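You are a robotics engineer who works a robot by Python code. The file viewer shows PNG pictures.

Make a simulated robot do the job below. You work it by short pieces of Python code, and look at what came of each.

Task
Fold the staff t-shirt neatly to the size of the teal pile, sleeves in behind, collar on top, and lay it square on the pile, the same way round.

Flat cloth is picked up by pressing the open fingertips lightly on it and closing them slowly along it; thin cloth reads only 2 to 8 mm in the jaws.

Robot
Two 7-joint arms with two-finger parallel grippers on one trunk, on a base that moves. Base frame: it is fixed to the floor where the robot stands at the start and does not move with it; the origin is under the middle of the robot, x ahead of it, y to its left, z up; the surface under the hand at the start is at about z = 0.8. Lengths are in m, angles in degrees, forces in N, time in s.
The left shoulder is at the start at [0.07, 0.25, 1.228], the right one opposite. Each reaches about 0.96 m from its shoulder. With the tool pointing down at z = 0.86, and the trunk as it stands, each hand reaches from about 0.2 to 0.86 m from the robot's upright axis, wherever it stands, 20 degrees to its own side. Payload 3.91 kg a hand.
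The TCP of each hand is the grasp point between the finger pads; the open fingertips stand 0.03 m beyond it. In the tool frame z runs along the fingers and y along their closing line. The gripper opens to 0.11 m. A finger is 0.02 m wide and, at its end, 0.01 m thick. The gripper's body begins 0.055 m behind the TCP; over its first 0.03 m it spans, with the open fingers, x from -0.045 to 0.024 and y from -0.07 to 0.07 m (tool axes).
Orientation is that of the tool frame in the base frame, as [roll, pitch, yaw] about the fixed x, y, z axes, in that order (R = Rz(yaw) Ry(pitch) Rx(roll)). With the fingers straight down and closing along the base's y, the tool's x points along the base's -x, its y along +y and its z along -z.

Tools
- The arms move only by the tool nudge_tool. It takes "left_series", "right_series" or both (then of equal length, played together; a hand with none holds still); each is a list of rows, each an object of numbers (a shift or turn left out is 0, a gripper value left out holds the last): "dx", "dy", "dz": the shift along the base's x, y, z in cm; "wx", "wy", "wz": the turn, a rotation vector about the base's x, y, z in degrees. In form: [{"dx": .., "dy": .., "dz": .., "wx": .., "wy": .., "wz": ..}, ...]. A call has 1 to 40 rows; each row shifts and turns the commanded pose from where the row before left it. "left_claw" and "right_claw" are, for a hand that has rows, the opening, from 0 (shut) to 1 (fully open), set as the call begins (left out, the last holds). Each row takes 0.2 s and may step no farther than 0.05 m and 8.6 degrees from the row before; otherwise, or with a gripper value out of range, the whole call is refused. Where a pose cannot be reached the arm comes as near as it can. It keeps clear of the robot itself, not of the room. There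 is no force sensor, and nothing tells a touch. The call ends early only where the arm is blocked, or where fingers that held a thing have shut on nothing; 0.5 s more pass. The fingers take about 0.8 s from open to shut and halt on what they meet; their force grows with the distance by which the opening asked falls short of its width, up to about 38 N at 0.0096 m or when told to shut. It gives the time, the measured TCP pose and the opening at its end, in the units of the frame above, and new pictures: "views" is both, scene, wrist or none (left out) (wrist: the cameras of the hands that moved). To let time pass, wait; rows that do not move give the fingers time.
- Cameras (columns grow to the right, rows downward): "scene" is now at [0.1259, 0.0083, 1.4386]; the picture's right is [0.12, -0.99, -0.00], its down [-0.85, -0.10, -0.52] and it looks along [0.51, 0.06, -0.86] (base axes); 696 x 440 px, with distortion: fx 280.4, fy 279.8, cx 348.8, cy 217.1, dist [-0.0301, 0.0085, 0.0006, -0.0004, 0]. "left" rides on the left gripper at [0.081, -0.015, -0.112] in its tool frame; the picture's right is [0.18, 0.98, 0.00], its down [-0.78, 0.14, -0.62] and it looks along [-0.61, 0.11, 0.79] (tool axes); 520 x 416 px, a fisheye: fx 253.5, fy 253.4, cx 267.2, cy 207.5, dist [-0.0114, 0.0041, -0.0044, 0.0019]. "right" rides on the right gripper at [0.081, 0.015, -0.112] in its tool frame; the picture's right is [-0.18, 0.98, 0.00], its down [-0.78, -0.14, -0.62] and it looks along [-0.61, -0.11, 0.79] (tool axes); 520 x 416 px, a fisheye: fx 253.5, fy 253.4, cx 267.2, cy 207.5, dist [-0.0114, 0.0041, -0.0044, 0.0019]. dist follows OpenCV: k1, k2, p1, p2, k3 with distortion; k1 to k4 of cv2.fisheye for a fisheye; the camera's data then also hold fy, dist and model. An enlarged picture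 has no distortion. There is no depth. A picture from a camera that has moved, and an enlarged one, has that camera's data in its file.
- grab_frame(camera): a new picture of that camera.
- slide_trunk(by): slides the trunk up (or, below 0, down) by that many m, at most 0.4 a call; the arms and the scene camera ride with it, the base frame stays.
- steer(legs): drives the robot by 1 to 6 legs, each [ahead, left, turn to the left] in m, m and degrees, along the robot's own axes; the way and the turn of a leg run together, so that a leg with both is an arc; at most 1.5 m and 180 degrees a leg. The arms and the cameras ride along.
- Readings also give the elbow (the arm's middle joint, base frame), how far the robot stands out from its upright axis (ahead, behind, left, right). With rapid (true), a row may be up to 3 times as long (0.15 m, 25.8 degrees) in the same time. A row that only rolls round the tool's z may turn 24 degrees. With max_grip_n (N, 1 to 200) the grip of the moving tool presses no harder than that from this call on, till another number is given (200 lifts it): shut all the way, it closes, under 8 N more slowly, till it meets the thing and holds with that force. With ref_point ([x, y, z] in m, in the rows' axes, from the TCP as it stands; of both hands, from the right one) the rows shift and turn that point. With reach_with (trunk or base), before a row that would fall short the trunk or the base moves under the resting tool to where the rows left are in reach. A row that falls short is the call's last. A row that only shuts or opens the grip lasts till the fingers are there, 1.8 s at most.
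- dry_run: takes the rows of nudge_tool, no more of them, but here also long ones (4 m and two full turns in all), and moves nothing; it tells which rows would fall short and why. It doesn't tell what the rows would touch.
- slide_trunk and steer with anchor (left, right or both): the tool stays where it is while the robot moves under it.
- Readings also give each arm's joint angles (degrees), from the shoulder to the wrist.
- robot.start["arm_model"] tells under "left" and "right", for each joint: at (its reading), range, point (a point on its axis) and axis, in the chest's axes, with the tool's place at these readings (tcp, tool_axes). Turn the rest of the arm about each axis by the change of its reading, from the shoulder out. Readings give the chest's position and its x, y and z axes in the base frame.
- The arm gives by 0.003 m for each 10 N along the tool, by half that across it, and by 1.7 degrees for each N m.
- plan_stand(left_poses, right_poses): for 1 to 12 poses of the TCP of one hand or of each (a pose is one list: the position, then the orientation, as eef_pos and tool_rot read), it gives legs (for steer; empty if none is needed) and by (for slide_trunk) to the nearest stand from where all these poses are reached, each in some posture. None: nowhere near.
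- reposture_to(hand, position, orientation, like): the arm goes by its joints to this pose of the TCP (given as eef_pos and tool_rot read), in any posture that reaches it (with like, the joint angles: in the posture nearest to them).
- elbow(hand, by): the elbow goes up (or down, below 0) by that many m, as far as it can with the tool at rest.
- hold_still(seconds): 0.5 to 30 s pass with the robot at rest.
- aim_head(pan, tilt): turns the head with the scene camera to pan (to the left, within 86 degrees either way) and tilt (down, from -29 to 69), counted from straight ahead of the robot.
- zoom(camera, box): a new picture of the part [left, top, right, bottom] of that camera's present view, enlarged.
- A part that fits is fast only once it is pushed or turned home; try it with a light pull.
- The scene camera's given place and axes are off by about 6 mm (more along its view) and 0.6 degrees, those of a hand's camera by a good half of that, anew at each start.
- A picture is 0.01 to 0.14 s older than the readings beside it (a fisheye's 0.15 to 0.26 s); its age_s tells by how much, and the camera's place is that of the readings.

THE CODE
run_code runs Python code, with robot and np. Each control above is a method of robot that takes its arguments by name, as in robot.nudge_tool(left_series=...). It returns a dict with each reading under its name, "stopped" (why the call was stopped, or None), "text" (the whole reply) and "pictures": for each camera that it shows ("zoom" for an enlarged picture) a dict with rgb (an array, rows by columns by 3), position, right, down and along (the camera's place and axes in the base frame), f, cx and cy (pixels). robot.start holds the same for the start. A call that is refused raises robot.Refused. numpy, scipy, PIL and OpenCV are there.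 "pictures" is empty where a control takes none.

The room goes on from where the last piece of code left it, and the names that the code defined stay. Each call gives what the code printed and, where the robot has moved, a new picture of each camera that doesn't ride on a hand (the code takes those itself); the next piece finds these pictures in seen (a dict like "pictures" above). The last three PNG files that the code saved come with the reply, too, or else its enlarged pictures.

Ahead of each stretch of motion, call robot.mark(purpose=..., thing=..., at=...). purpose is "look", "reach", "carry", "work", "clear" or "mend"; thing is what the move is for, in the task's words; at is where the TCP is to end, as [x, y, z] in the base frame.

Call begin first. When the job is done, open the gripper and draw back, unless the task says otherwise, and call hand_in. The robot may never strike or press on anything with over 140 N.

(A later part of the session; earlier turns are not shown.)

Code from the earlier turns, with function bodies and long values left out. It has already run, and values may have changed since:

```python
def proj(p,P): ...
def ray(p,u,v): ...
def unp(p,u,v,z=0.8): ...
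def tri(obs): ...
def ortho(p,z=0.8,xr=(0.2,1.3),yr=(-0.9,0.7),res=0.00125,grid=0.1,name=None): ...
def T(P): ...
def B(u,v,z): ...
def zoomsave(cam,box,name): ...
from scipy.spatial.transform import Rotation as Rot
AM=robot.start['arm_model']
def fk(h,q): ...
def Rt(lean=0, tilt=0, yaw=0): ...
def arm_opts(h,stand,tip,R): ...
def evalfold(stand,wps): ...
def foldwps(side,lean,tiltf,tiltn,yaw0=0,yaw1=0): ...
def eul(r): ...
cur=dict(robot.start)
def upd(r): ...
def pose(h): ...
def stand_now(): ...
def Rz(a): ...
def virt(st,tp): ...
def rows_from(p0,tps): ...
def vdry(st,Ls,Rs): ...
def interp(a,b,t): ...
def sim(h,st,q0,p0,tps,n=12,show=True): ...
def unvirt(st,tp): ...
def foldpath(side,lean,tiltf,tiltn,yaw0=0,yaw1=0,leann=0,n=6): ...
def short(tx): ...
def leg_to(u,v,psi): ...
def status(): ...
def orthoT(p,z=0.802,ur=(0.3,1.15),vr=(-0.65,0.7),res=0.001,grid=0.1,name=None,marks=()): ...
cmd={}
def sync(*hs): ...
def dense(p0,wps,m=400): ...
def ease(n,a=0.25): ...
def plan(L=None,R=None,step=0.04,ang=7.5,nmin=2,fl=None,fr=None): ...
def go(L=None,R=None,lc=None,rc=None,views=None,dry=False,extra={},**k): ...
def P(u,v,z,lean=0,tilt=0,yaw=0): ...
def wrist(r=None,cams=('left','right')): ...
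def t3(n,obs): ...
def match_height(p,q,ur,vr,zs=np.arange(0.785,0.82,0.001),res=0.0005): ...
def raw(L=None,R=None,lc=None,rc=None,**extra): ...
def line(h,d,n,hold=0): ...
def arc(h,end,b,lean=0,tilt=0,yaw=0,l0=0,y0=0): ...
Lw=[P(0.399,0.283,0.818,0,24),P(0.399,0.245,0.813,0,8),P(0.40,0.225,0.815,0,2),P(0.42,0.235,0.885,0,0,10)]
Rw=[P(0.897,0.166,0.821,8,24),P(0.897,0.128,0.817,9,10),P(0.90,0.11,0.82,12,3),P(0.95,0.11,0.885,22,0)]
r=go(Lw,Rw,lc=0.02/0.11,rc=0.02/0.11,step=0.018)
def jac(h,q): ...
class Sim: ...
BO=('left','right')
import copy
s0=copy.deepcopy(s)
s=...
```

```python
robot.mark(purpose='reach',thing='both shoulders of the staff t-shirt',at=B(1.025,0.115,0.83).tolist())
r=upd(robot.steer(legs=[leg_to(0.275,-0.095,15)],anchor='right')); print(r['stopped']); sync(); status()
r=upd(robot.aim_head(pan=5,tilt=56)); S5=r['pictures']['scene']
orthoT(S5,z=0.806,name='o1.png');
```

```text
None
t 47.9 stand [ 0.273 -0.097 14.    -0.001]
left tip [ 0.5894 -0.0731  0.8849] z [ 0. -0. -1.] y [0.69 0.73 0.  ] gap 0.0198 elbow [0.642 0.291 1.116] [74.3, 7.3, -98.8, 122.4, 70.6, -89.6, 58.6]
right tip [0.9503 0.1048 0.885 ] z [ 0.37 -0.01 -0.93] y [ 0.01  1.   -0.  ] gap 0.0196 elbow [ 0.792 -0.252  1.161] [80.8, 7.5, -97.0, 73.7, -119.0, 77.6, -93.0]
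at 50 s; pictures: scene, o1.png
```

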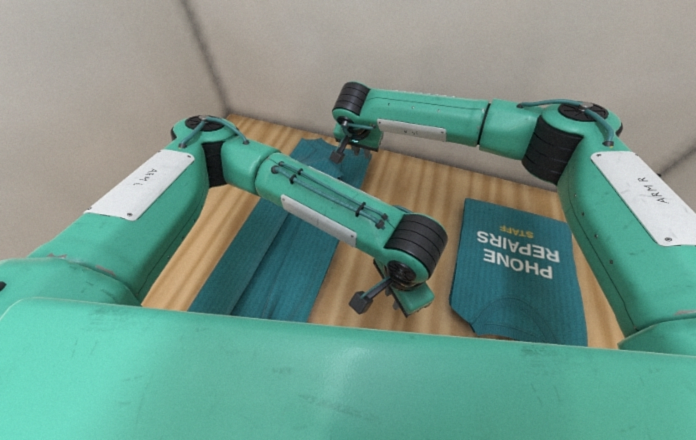

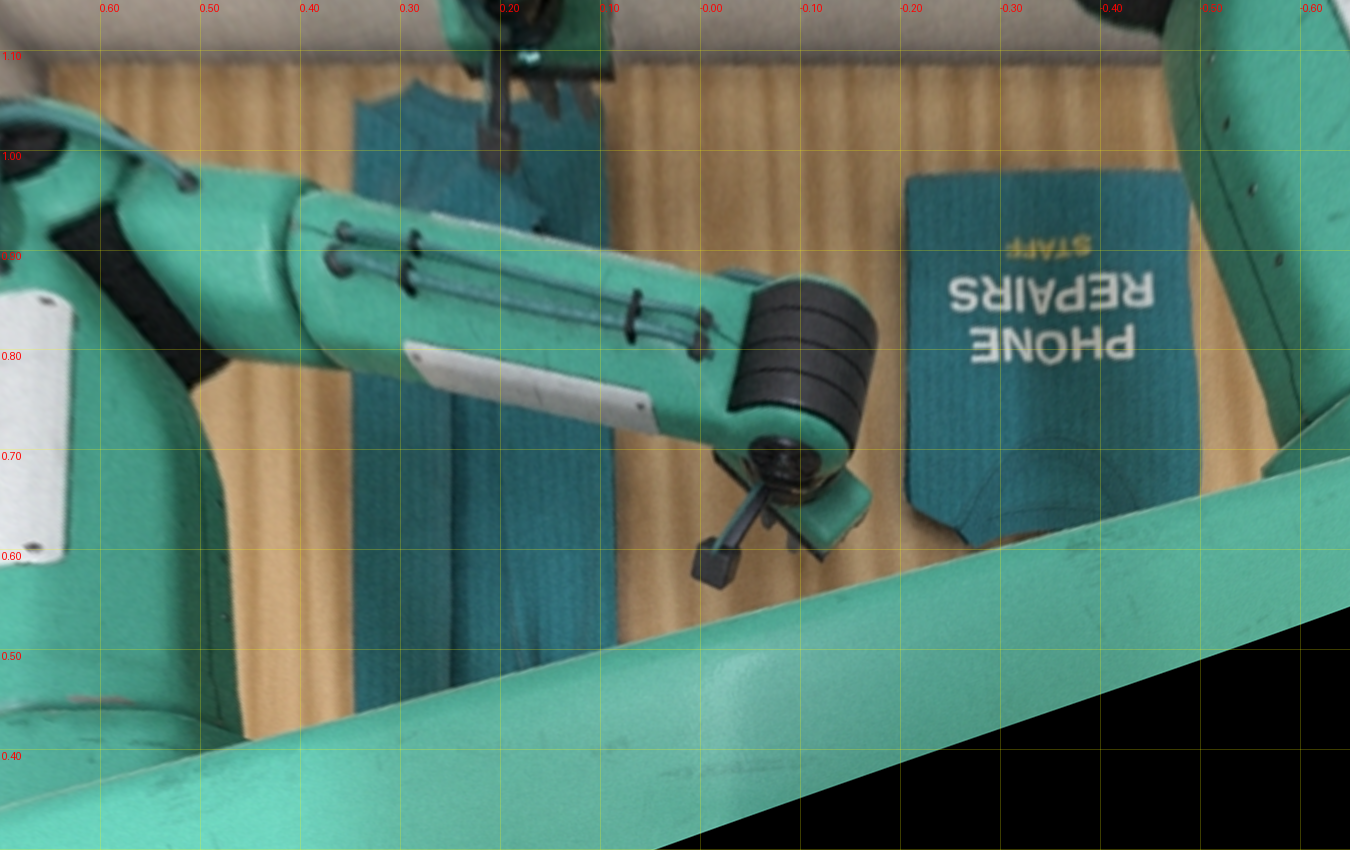

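```python
ZP=zoomsave('scene',[400,185,660,350],'z1.png')
orthoT(ZP,z=0.838,ur=(0.52,1.0),vr=(-0.55,-0.12),res=0.0006,grid=0.05,name='z1.png')
Lw=[P(0.76,0.17,0.90,10,0,-22),P(0.96,0.315,0.885,22,0,-3),P(1.022,0.325,0.84,25)]
Rw=[P(1.02,0.112,0.84,25)]
tp,rows=plan(Lw,Rw); sim('left',stand_now(),cur['left_joint angles'],cmd['left'],tp['left'][3::4]+[tp['left'][-1]],n=4)
r=go(Lw,Rw,lc=0.04/0.11,rc=0.04/0.11); status()
if r:
    WA=wrist()
    orthoT(WA['left'],z=0.804,ur=(0.92,1.12),vr=(0.15,0.45),res=0.0004,grid=0.02,name='left.png')
    orthoT(WA['right'],z=0.802,ur=(0.92,1.12),vr=(0.0,0.3),res=0.0004,grid=0.02,name='right.png')
```

```text
left [ 76.  22. -97. 125.  70. -86.  53.] elbow [0.602 0.376 1.136] v range 0.316 0.376 err 0.0
left [ 78.  39. -94. 118.  71. -78.  41.] elbow [0.527 0.467 1.159] v range 0.405 0.467 err 0.0
left [ 78.  44. -91. 101.  72. -70.  31.] elbow [0.499 0.489 1.164] v range 0.476 0.489 err 0.0
left [ 76.  37. -89.  76.  72. -61.  25.] elbow [0.535 0.458 1.151] v range 0.458 0.484 err 0.0
left [ 73.  27. -88.  56.  72. -54.  19.] elbow [0.577 0.405 1.123] v range 0.405 0.447 err 0.0
left [ 73.  27. -88.  56.  72. -54.  19.] elbow [0.577 0.405 1.123] v range 0.405 0.405 err 0.0
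t 54.8 stand [ 0.273 -0.097 14.     0.   ]
left tip [1.0223 0.3236 0.8398] z [ 0.42  0.   -0.91] y [-0.  1.  0.] gap 0.0398 elbow [0.575 0.414 1.123] [73.0, 27.3, -87.0, 59.0, 70.0, -54.5, 21.7]
right tip [1.0208 0.1105 0.8397] z [ 0.42 -0.   -0.91] y [0. 1. 0.] gap 0.0396 elbow [ 0.78  -0.22   1.138] [77.4, 2.6, -98.6, 56.1, -120.9, 68.3, -102.2]
at 55 s; pictures: scene, z1.png, left.png, right.png
```

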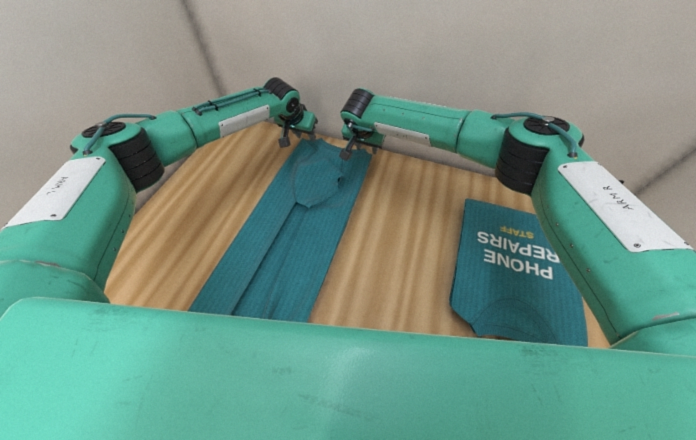

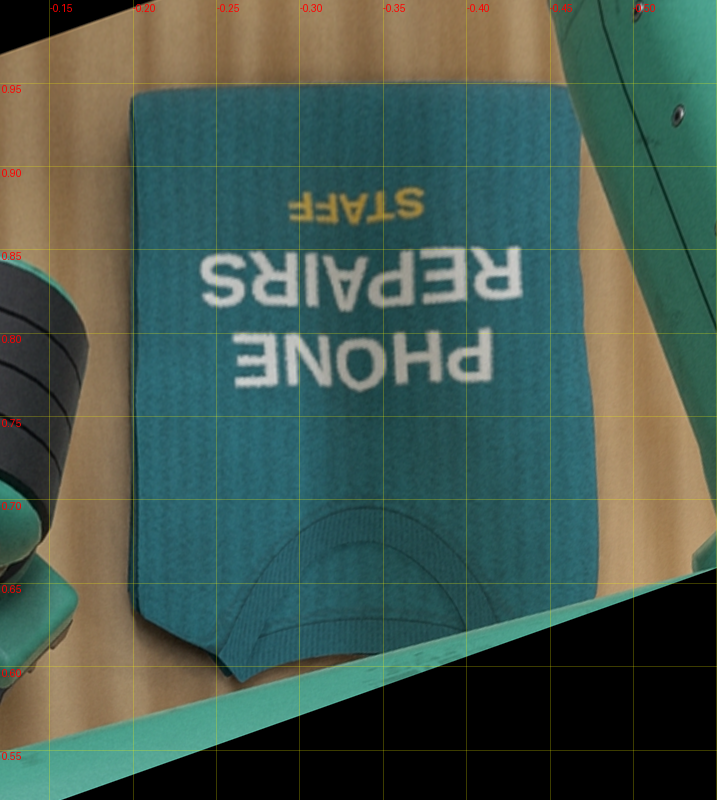

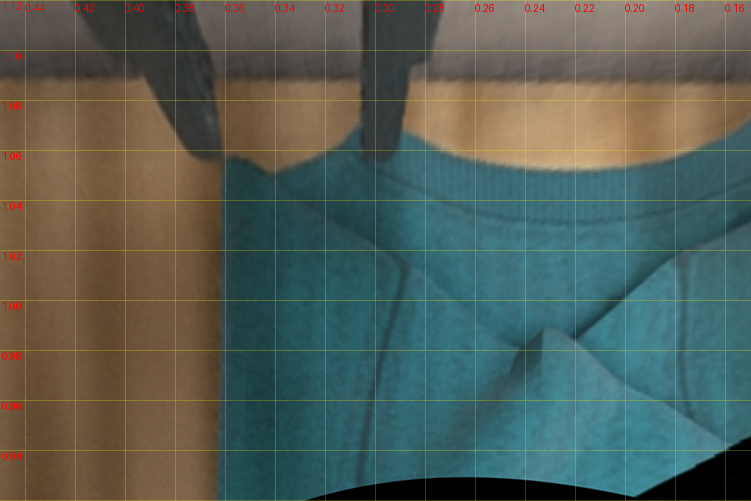

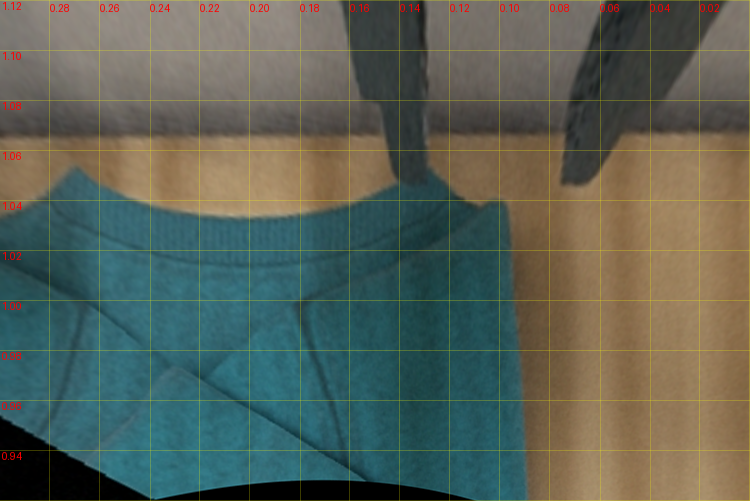

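```python
G=0.036
r=go([P(1.041,0.3315,0.815,25),P(1.044,0.3315,0.8005,25)],[P(1.039,0.1225,0.813,25),P(1.042,0.1225,0.7975,25)],lc=G/0.11,rc=G/0.11,step=0.012); status()
zoomsave('left',[200,115,350,235],'z1.png');zoomsave('right',[185,110,335,230],'z2.png');
```

```text
t 56.4 stand [ 0.273 -0.097 14.     0.   ]
left tip [1.0433 0.33   0.8091] z [ 0.43  0.01 -0.9 ] y [-0.    1.    0.01] gap 0.0358 elbow [0.593 0.379 1.104] [70.6, 21.5, -85.4, 46.7, 71.7, -51.2, 14.5]
right tip [1.0414 0.1207 0.8003] z [ 0.42 -0.   -0.91] y [ 0.  1. -0.] gap 0.0355 elbow [ 0.76  -0.18   1.113] [73.6, -3.6, -98.8, 41.2, -120.1, 62.6, -109.0]
at 57 s; pictures: scene, z1.png, z2.png
```

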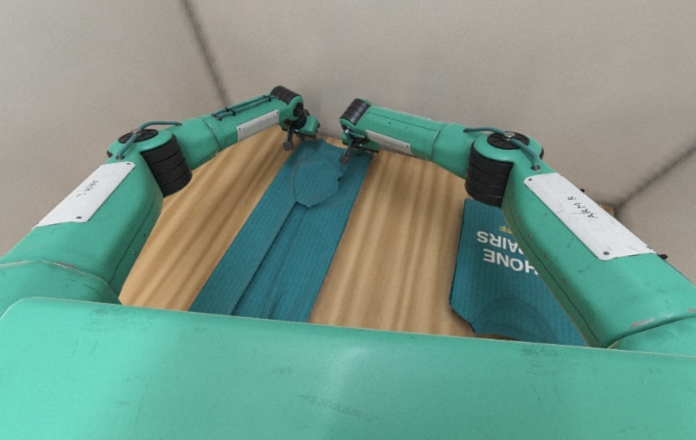

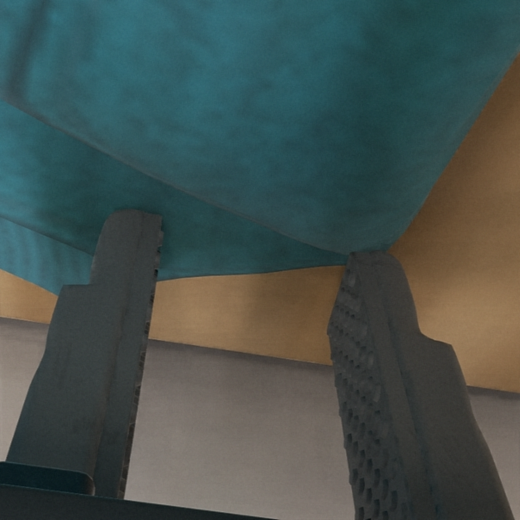

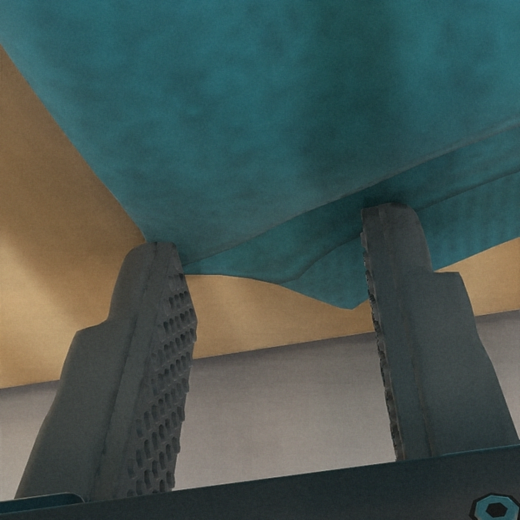

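```python
r=raw([P(1.044,0.331,0.816,25),P(1.035,0.330,0.816,25),P(1.035,0.330,0.8065,25)],[P(1.042,0.1225,0.808,25),P(1.033,0.123,0.808,25),P(1.033,0.123,0.7975,25)]); status()
zoomsave('left',[200,115,350,235],'z1.png');zoomsave('right',[185,110,335,230],'z2.png');
```

```text
t 57.7 stand [ 0.273 -0.097 14.    -0.001]
left tip [1.035  0.329  0.8099] z [ 0.42  0.   -0.91] y [0. 1. 0.] gap 0.0357 elbow [0.587 0.392 1.109] [71.5, 23.6, -87.7, 50.8, 72.1, -51.0, 17.2]
right tip [1.0329 0.1214 0.8   ] z [ 0.42 -0.   -0.91] y [ 0.  1. -0.] gap 0.0355 elbow [ 0.764 -0.187  1.114] [74.0, -2.5, -99.3, 44.8, -120.8, 63.6, -106.5]
at 58 s; pictures: scene, z1.png, z2.png
```

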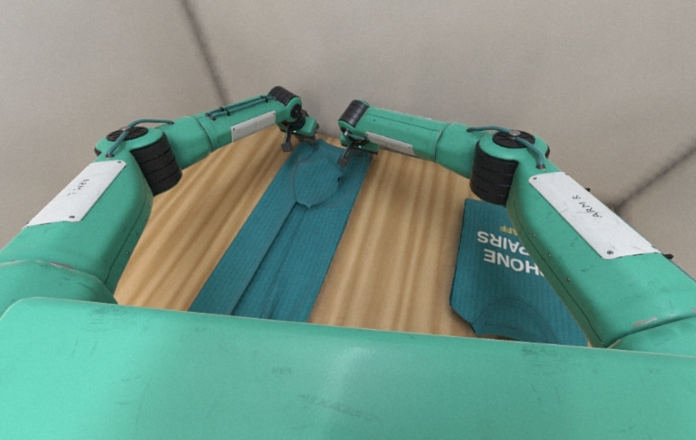

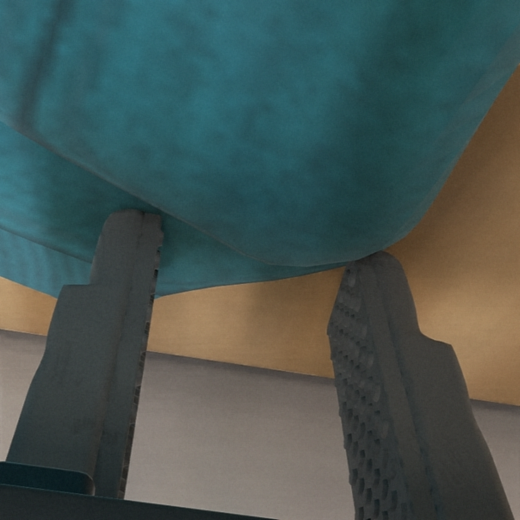

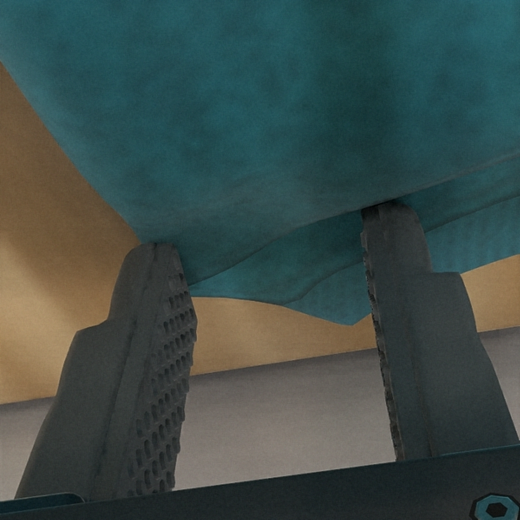

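```python
r=raw(line('left',[0,-0.012,0],6,1),line('right',[0,0.012,0],6,1),lc=0,rc=0,max_grip_n=7.5); print(cur['left_finger_gap'],cur['right_finger_gap'])
r=raw(line('left',[0,0,0],1,1),line('right',[0,0,0],1,1),lc=0,rc=0,max_grip_n=25); status()
zoomsave('left',[200,115,350,235],'z1.png');zoomsave('right',[185,110,335,230],'z2.png');zoomsave('scene',[260,110,400,200],'z3.png');
```

```text
0.0032 0.0019
t 60.6 stand [ 0.273 -0.097 14.    -0.001]
left tip [1.0356 0.3162 0.8097] z [ 0.43  0.   -0.9 ] y [0. 1. 0.] gap 0.0032 elbow [0.588 0.389 1.108] [71.4, 23.2, -87.8, 52.0, 70.9, -51.2, 19.2]
right tip [1.0339 0.133  0.7999] z [ 0.43  0.   -0.9 ] y [0. 1. 0.] gap 0.0019 elbow [ 0.759 -0.174  1.113] [73.8, -4.5, -99.2, 41.9, -120.5, 62.9, -107.2]
at 61 s; pictures: scene, z1.png, z2.png, z3.png
```

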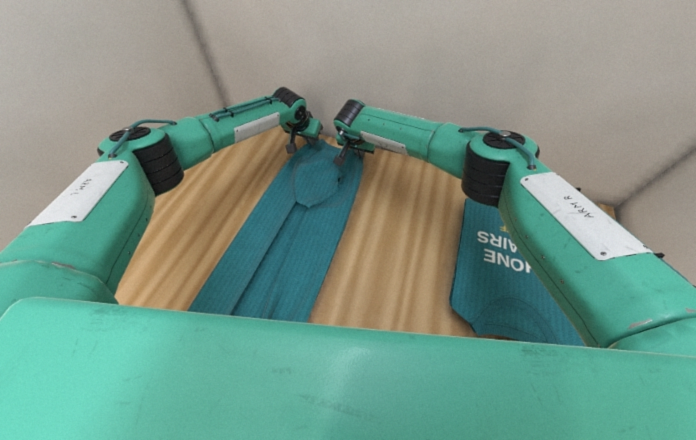

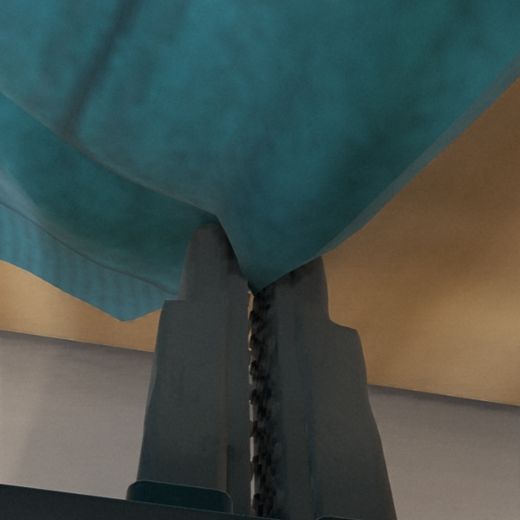

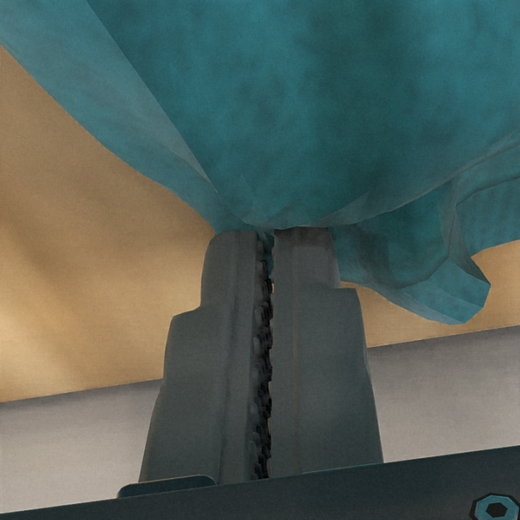

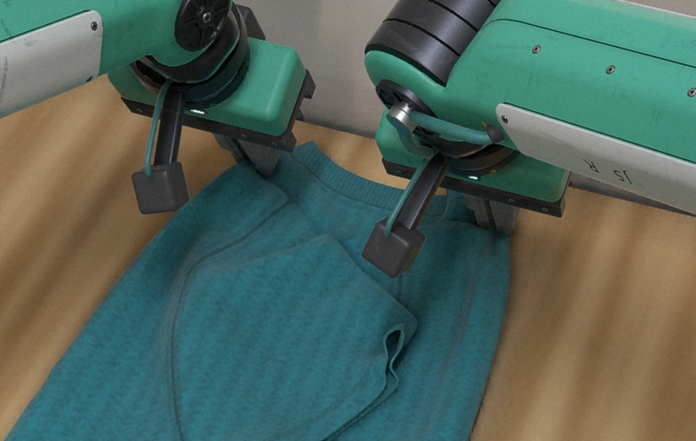

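```python
robot.mark(purpose='work',thing='fold the collar half of the staff t-shirt over the hem half',at=B(0.41,0.22,0.85).tolist())
r=go([P(1.022,0.321,0.845,26),P(0.975,0.326,0.89,28),P(0.92,0.327,0.905,30)],[P(1.02,0.127,0.838,26),P(0.973,0.120,0.882,28),P(0.918,0.118,0.897,30)],step=0.022); status()
WB=wrist();zoomsave('scene',[230,110,410,240],'z3.png');
```

```text
t 63.1 stand [ 0.273 -0.097 14.    -0.001]
left tip [0.9201 0.3254 0.9048] z [ 0.5   0.   -0.87] y [-0.  1.  0.] gap 0.003 elbow [0.486 0.501 1.154] [75.4, 45.7, -87.8, 91.6, 61.0, -57.3, 38.6]
right tip [0.919  0.117  0.8971] z [ 0.5  -0.   -0.87] y [-0.01  1.   -0.  ] gap 0.0019 elbow [ 0.793 -0.247  1.171] [82.3, 6.9, -100.3, 82.3, -126.8, 80.1, -83.1]
at 63 s; pictures: scene, left.png, right.png, z3.png
```

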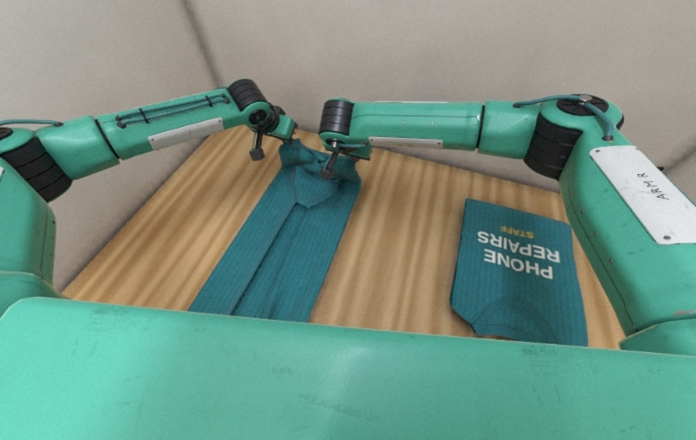

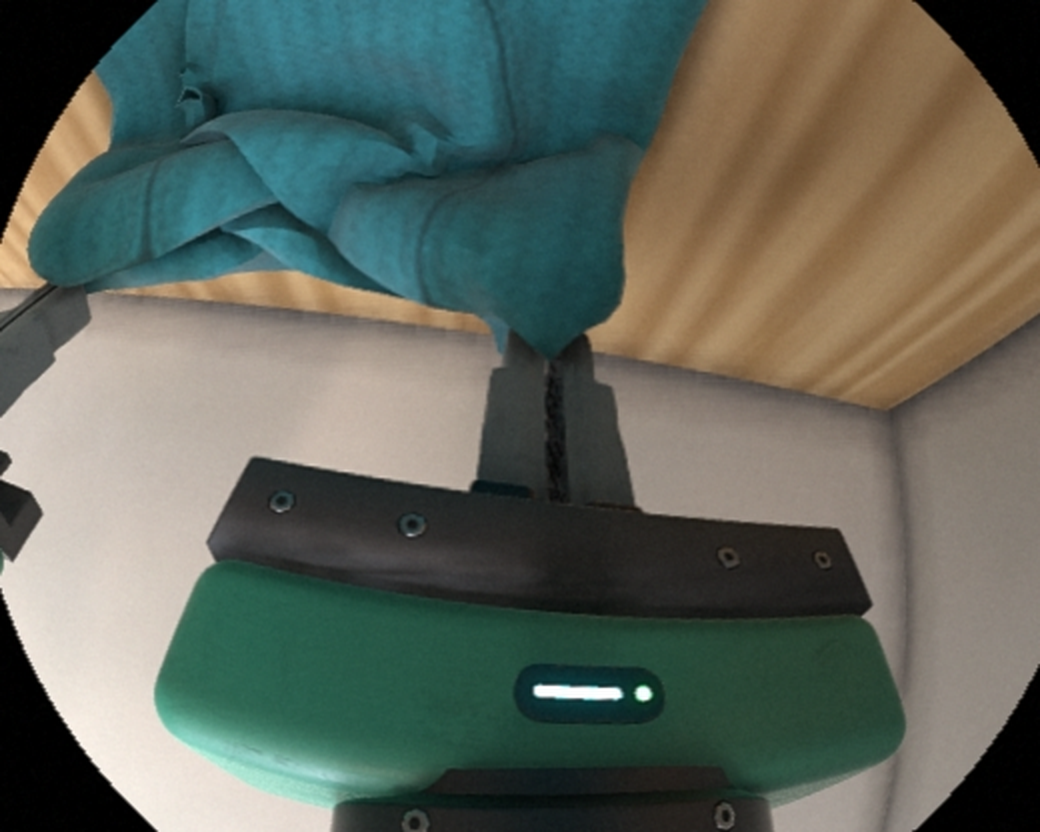

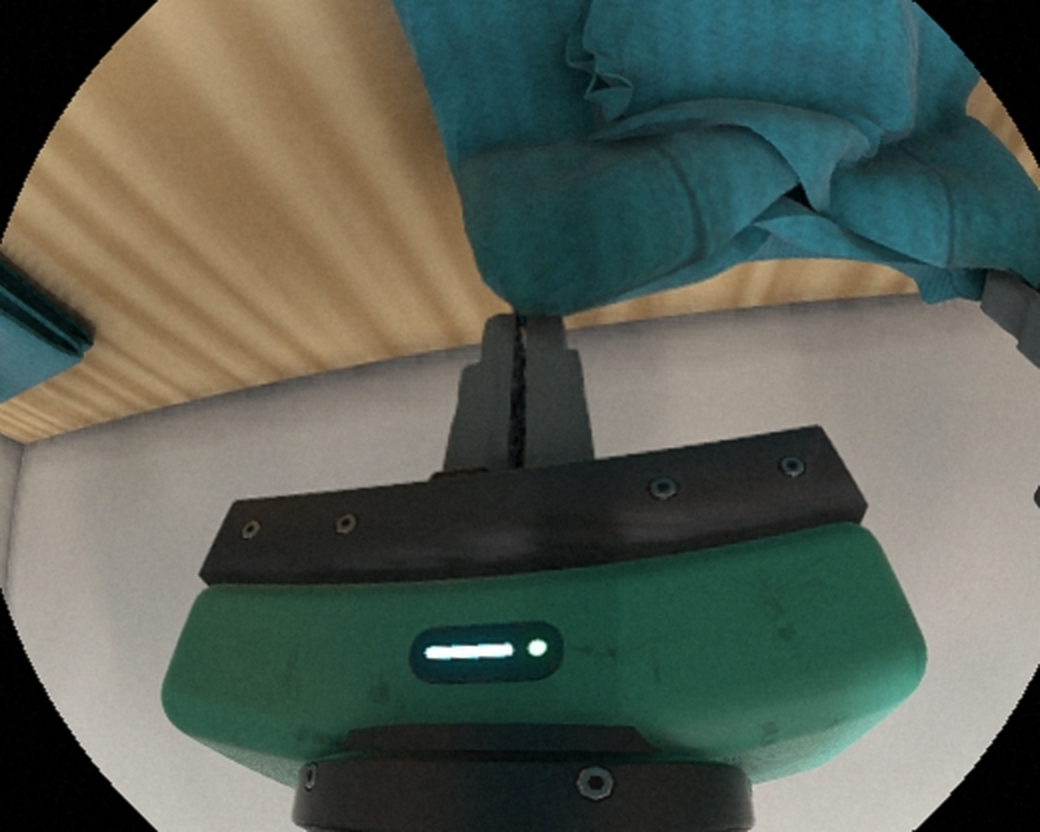

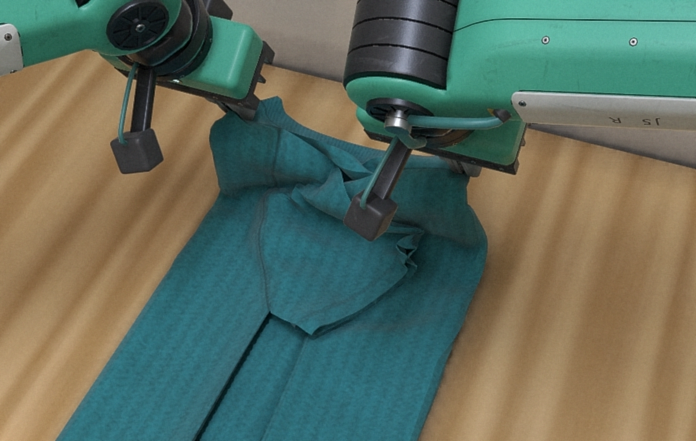

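```python
sn=stand_now()
r=upd(robot.steer(legs=[leg_to(0.01,sn[1],sn[2])])); print(r['stopped']); sync(); status()
WC=wrist();zoomsave('scene',[190,100,430,260],'z3.png');
```

```text
None
t 65.1 stand [ 0.01  -0.095 13.8   -0.001]
left tip [0.6636 0.3206 0.9025] z [ 0.5  -0.   -0.87] y [0.01 1.   0.  ] gap 0.003 elbow [0.228 0.497 1.154] [75.3, 45.5, -87.9, 91.4, 61.0, -57.3, 38.5]
right tip [0.662  0.112  0.8948] z [ 0.49 -0.   -0.87] y [-0.  1. -0.] gap 0.0019 elbow [ 0.532 -0.252  1.17 ] [82.2, 6.9, -100.3, 82.1, -126.7, 79.9, -83.3]
at 66 s; pictures: scene, left.png, right.png, z3.png
```

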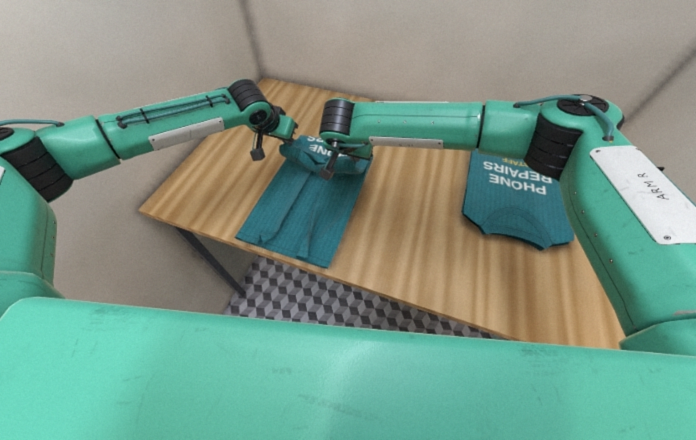

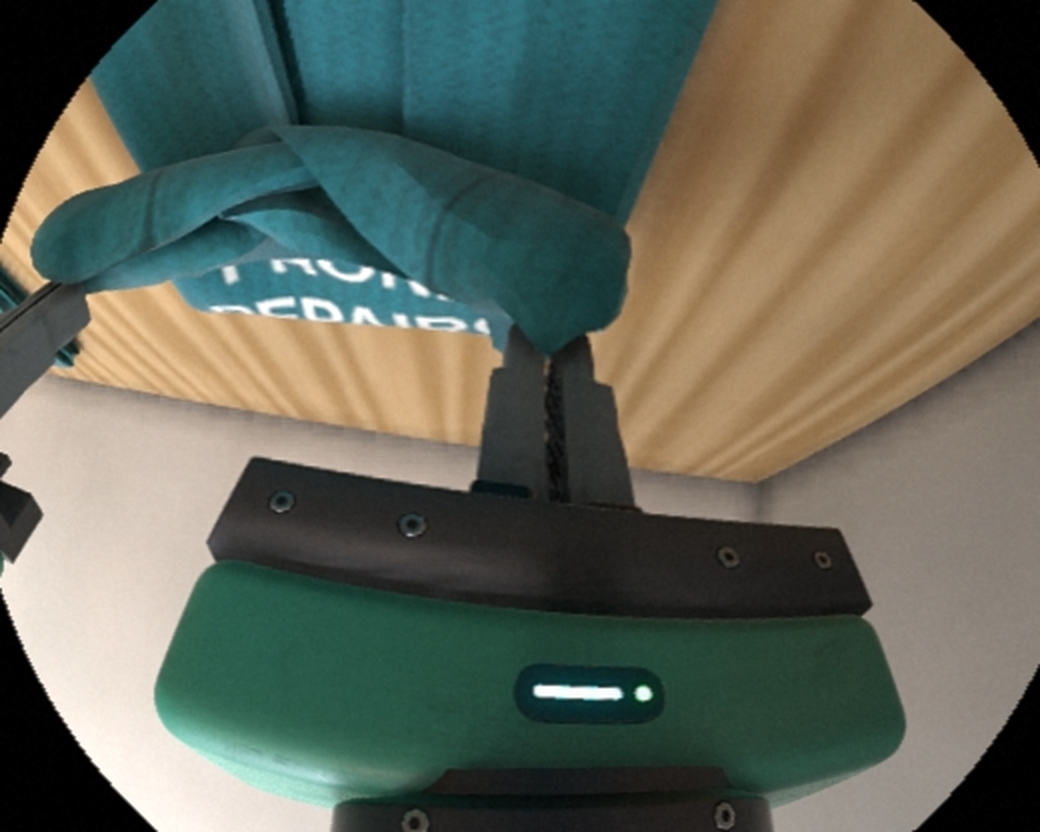

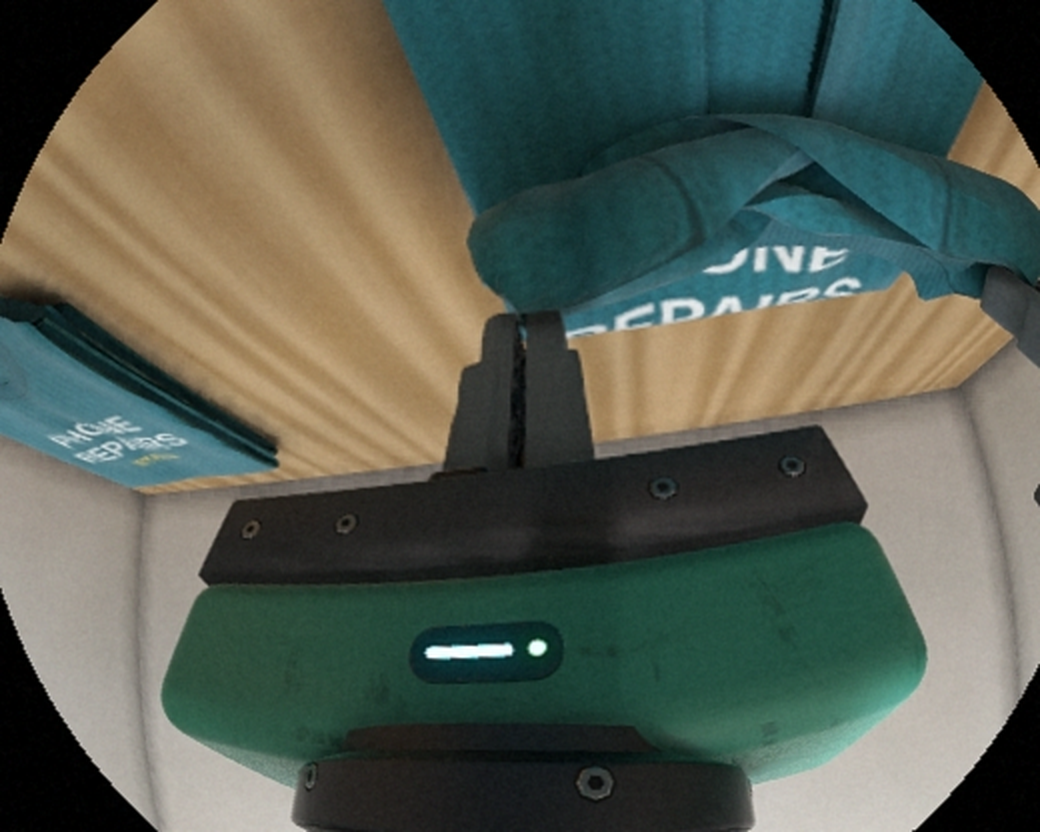

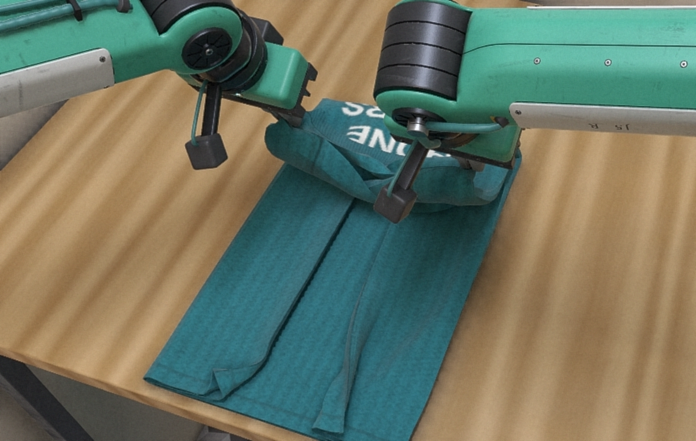

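```python
zz=robot.zoom(camera='scene',box=[190,100,430,280])['pictures']['zoom']
orthoT(zz,z=0.812,ur=(0.33,1.0),vr=(0.0,0.5),res=0.0008,grid=0.05,name='o1.png')
for z in(0.815,0.825):
    print(z,T(unp(WC['left'],200/2,311/2,z)),T(unp(WC['left'],480/2,333/2,z)),T(unp(WC['right'],600/2,338/2,z)),T(unp(WC['right'],890/2,287/2,z)))
sim('left',stand_now(),cur['left_joint angles'],cmd['left'],[P(0.5,0.327,0.87,35),P(0.43,0.327,0.845,40)],n=5)
sim('right',stand_now(),cur['right_joint angles'],cmd['right'],[P(0.5,0.117,0.87,35),P(0.43,0.117,0.84,40)],n=5)
go([P(0.5,0.327,0.87,35),P(0.41,0.327,0.845,40)],[P(0.5,0.117,0.87,35),P(0.41,0.117,0.84,40)],dry=True)
```

```text
0.815 [0.823  0.0795 0.815 ] [0.8082 0.2985 0.815 ] [0.7999 0.1388 0.815 ] [0.775  0.3433 0.815 ]
0.825 [0.8055 0.0927 0.825 ] [0.7915 0.299  0.825 ] [0.7828 0.1381 0.825 ] [0.7594 0.33   0.825 ]
left [ 65.  65. -90. 118.  41. -51.  55.] elbow [0.094 0.549 1.151] v range 0.508 0.549 err 0.0
left [ 56.  73. -91. 126.  22. -46.  67.] elbow [0.033 0.557 1.152] v range 0.551 0.557 err 0.0
right [  78.    1. -106.   99. -136.   93.  -62.] elbow [ 0.51  -0.215  1.142] v range -0.247 -0.215 err 0.0
right [  74.   -5. -111.  102. -142.  100.  -51.] elbow [ 0.488 -0.178  1.111] v range -0.209 -0.178 err 0.0
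DRY 9 every row is in reach
at 66 s; pictures: scene, o1.png
```

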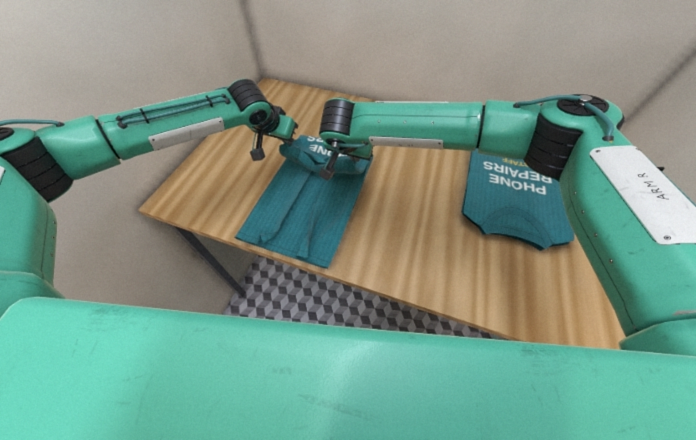

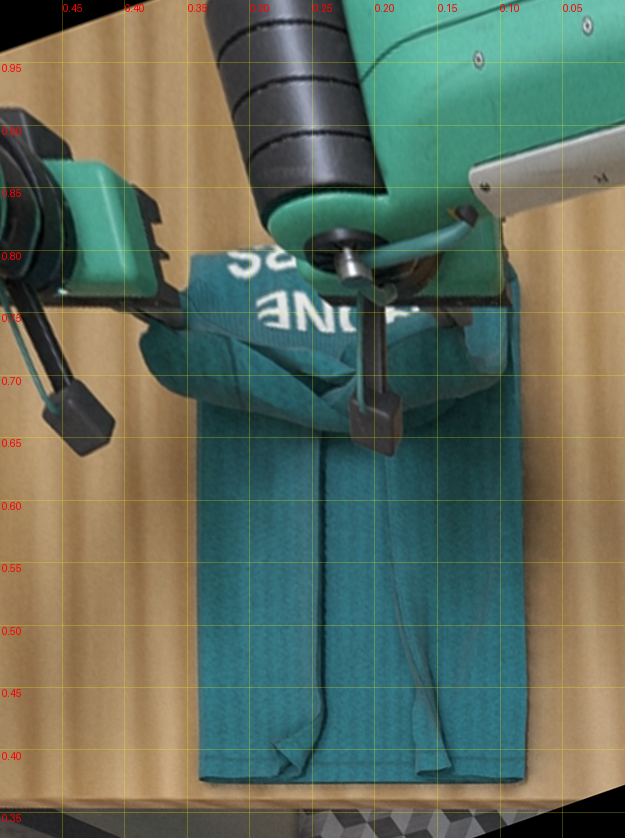

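```python
r=go([P(0.56,0.326,0.892,36),P(0.487,0.328,0.868,43)],[P(0.56,0.114,0.885,36),P(0.487,0.115,0.862,43)],step=0.028); status()
WD=wrist(); zz=zoomsave('scene',[190,130,400,290],'z3.png')
orthoT(zz,z=0.815,ur=(0.33,0.85),vr=(0.0,0.5),res=0.0007,grid=0.05,name='z3.png');
```

```text
t 68.0 stand [ 0.01  -0.095 13.8   -0.001]
left tip [0.4846 0.3275 0.8696] z [ 0.68 -0.   -0.73] y [0. 1. 0.] gap 0.003 elbow [0.062 0.553 1.145] [58.8, 69.2, -88.1, 123.2, 25.3, -47.0, 63.9]
right tip [0.485  0.1155 0.864 ] z [ 0.68 -0.   -0.73] y [ 0.  1. -0.] gap 0.0019 elbow [ 0.511 -0.186  1.152] [80.2, -3.0, -112.5, 102.3, -139.8, 97.2, -52.0]
at 68 s; pictures: scene, left.png, right.png, z3.png
```

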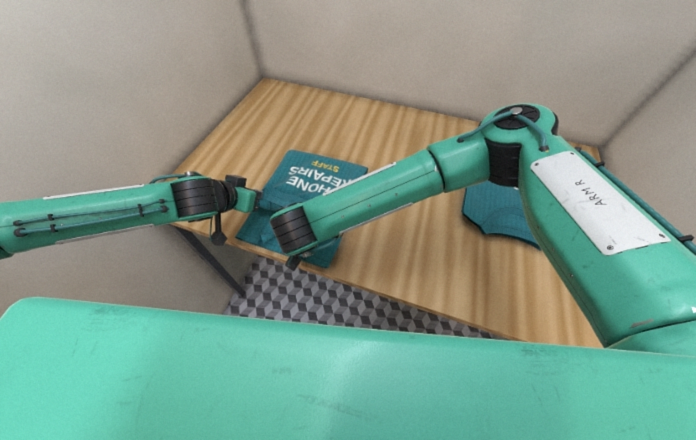

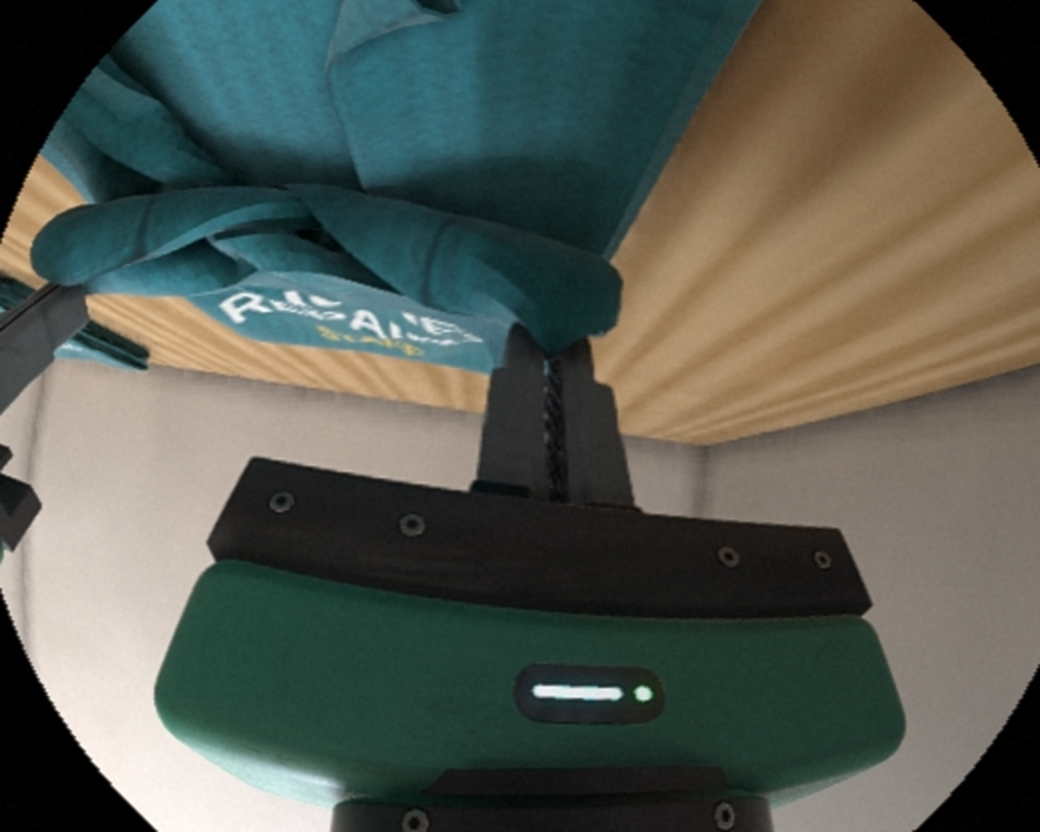

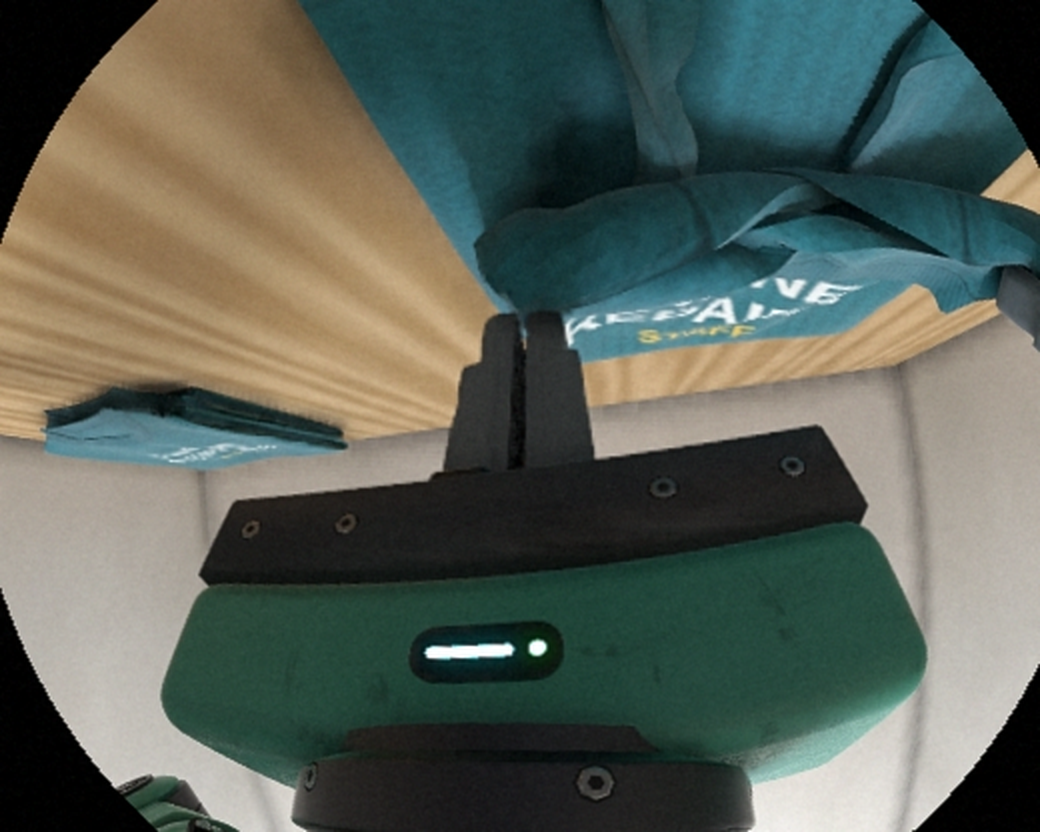

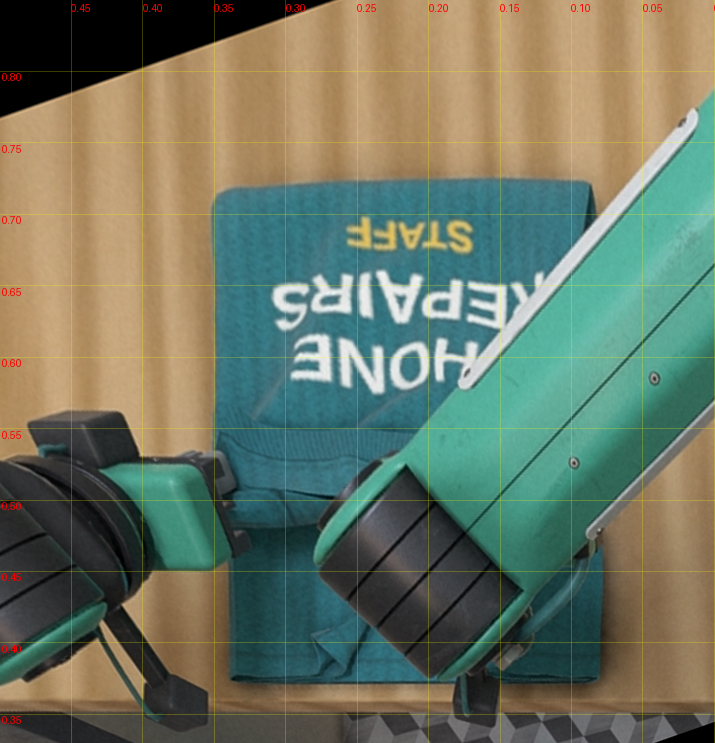

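```python
L1w=[P(0.450,0.331,0.850,45)];R1w=[P(0.448,0.113,0.846,45)]
L2w=[P(0.425,0.331,0.833,38),P(0.385,0.331,0.826,26),P(0.36,0.331,0.826,18),P(0.365,0.325,0.885,8)]
R2w=[P(0.425,0.113,0.830,38),P(0.385,0.113,0.823,26),P(0.36,0.113,0.823,18),P(0.365,0.113,0.885,8)]
go(L1w+L2w,R1w+R2w,dry=True)
sim('left',stand_now(),cur['left_joint angles'],cmd['left'],L1w+L2w,n=3);
```

```text
DRY 9 every row is in reach
left [ 53.  72. -89. 124.  15. -43.  70.] elbow [0.034 0.555 1.144] v range 0.553 0.555 err 0.0
left [ 55.  73. -91. 125.  24. -46.  65.] elbow [0.032 0.556 1.149] v range 0.556 0.556 err 0.0
left [ 59.  74. -93. 127.  40. -53.  55.] elbow [0.03  0.558 1.16 ] v range 0.557 0.558 err 0.0
left [ 61.  74. -93. 128.  49. -59.  50.] elbow [0.031 0.559 1.165] v range 0.559 0.559 err 0.0
left [ 70.  72. -89. 127.  68. -73.  44.] elbow [0.057 0.559 1.178] v range 0.559 0.559 err 0.0
at 68 s; pictures: scene
```

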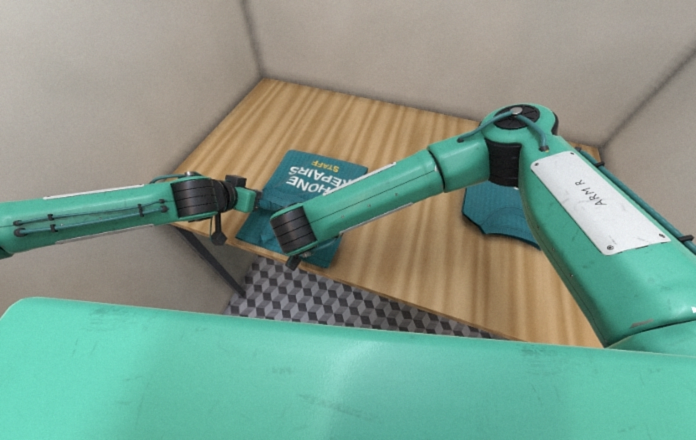

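```python
r=go(L1w,R1w,step=0.016)
robot.mark(purpose='clear',thing='shoulders of the staff t-shirt',at=B(0.365,0.22,0.915).tolist())
r=go(L2w,R2w,lc=0.025/0.11,rc=0.025/0.11,step=0.02); status()
WE=wrist(); zz=zoomsave('scene',[190,130,400,290],'z3.png')
```

```text
t 72.8 stand [ 0.01  -0.095 13.8   -0.   ]
left tip [0.3628 0.3244 0.8859] z [ 0.14  0.   -0.99] y [0. 1. 0.] gap 0.025 elbow [0.054 0.56  1.178] [68.9, 72.3, -88.6, 129.1, 66.9, -73.7, 45.4]
right tip [0.3626 0.113  0.8868] z [ 0.15  0.   -0.99] y [0. 1. 0.] gap 0.025 elbow [ 0.514 -0.209  1.135] [76.9, 0.4, -98.2, 108.2, -112.3, 90.9, -56.3]
at 73 s; pictures: scene, left.png, right.png, z3.png
```

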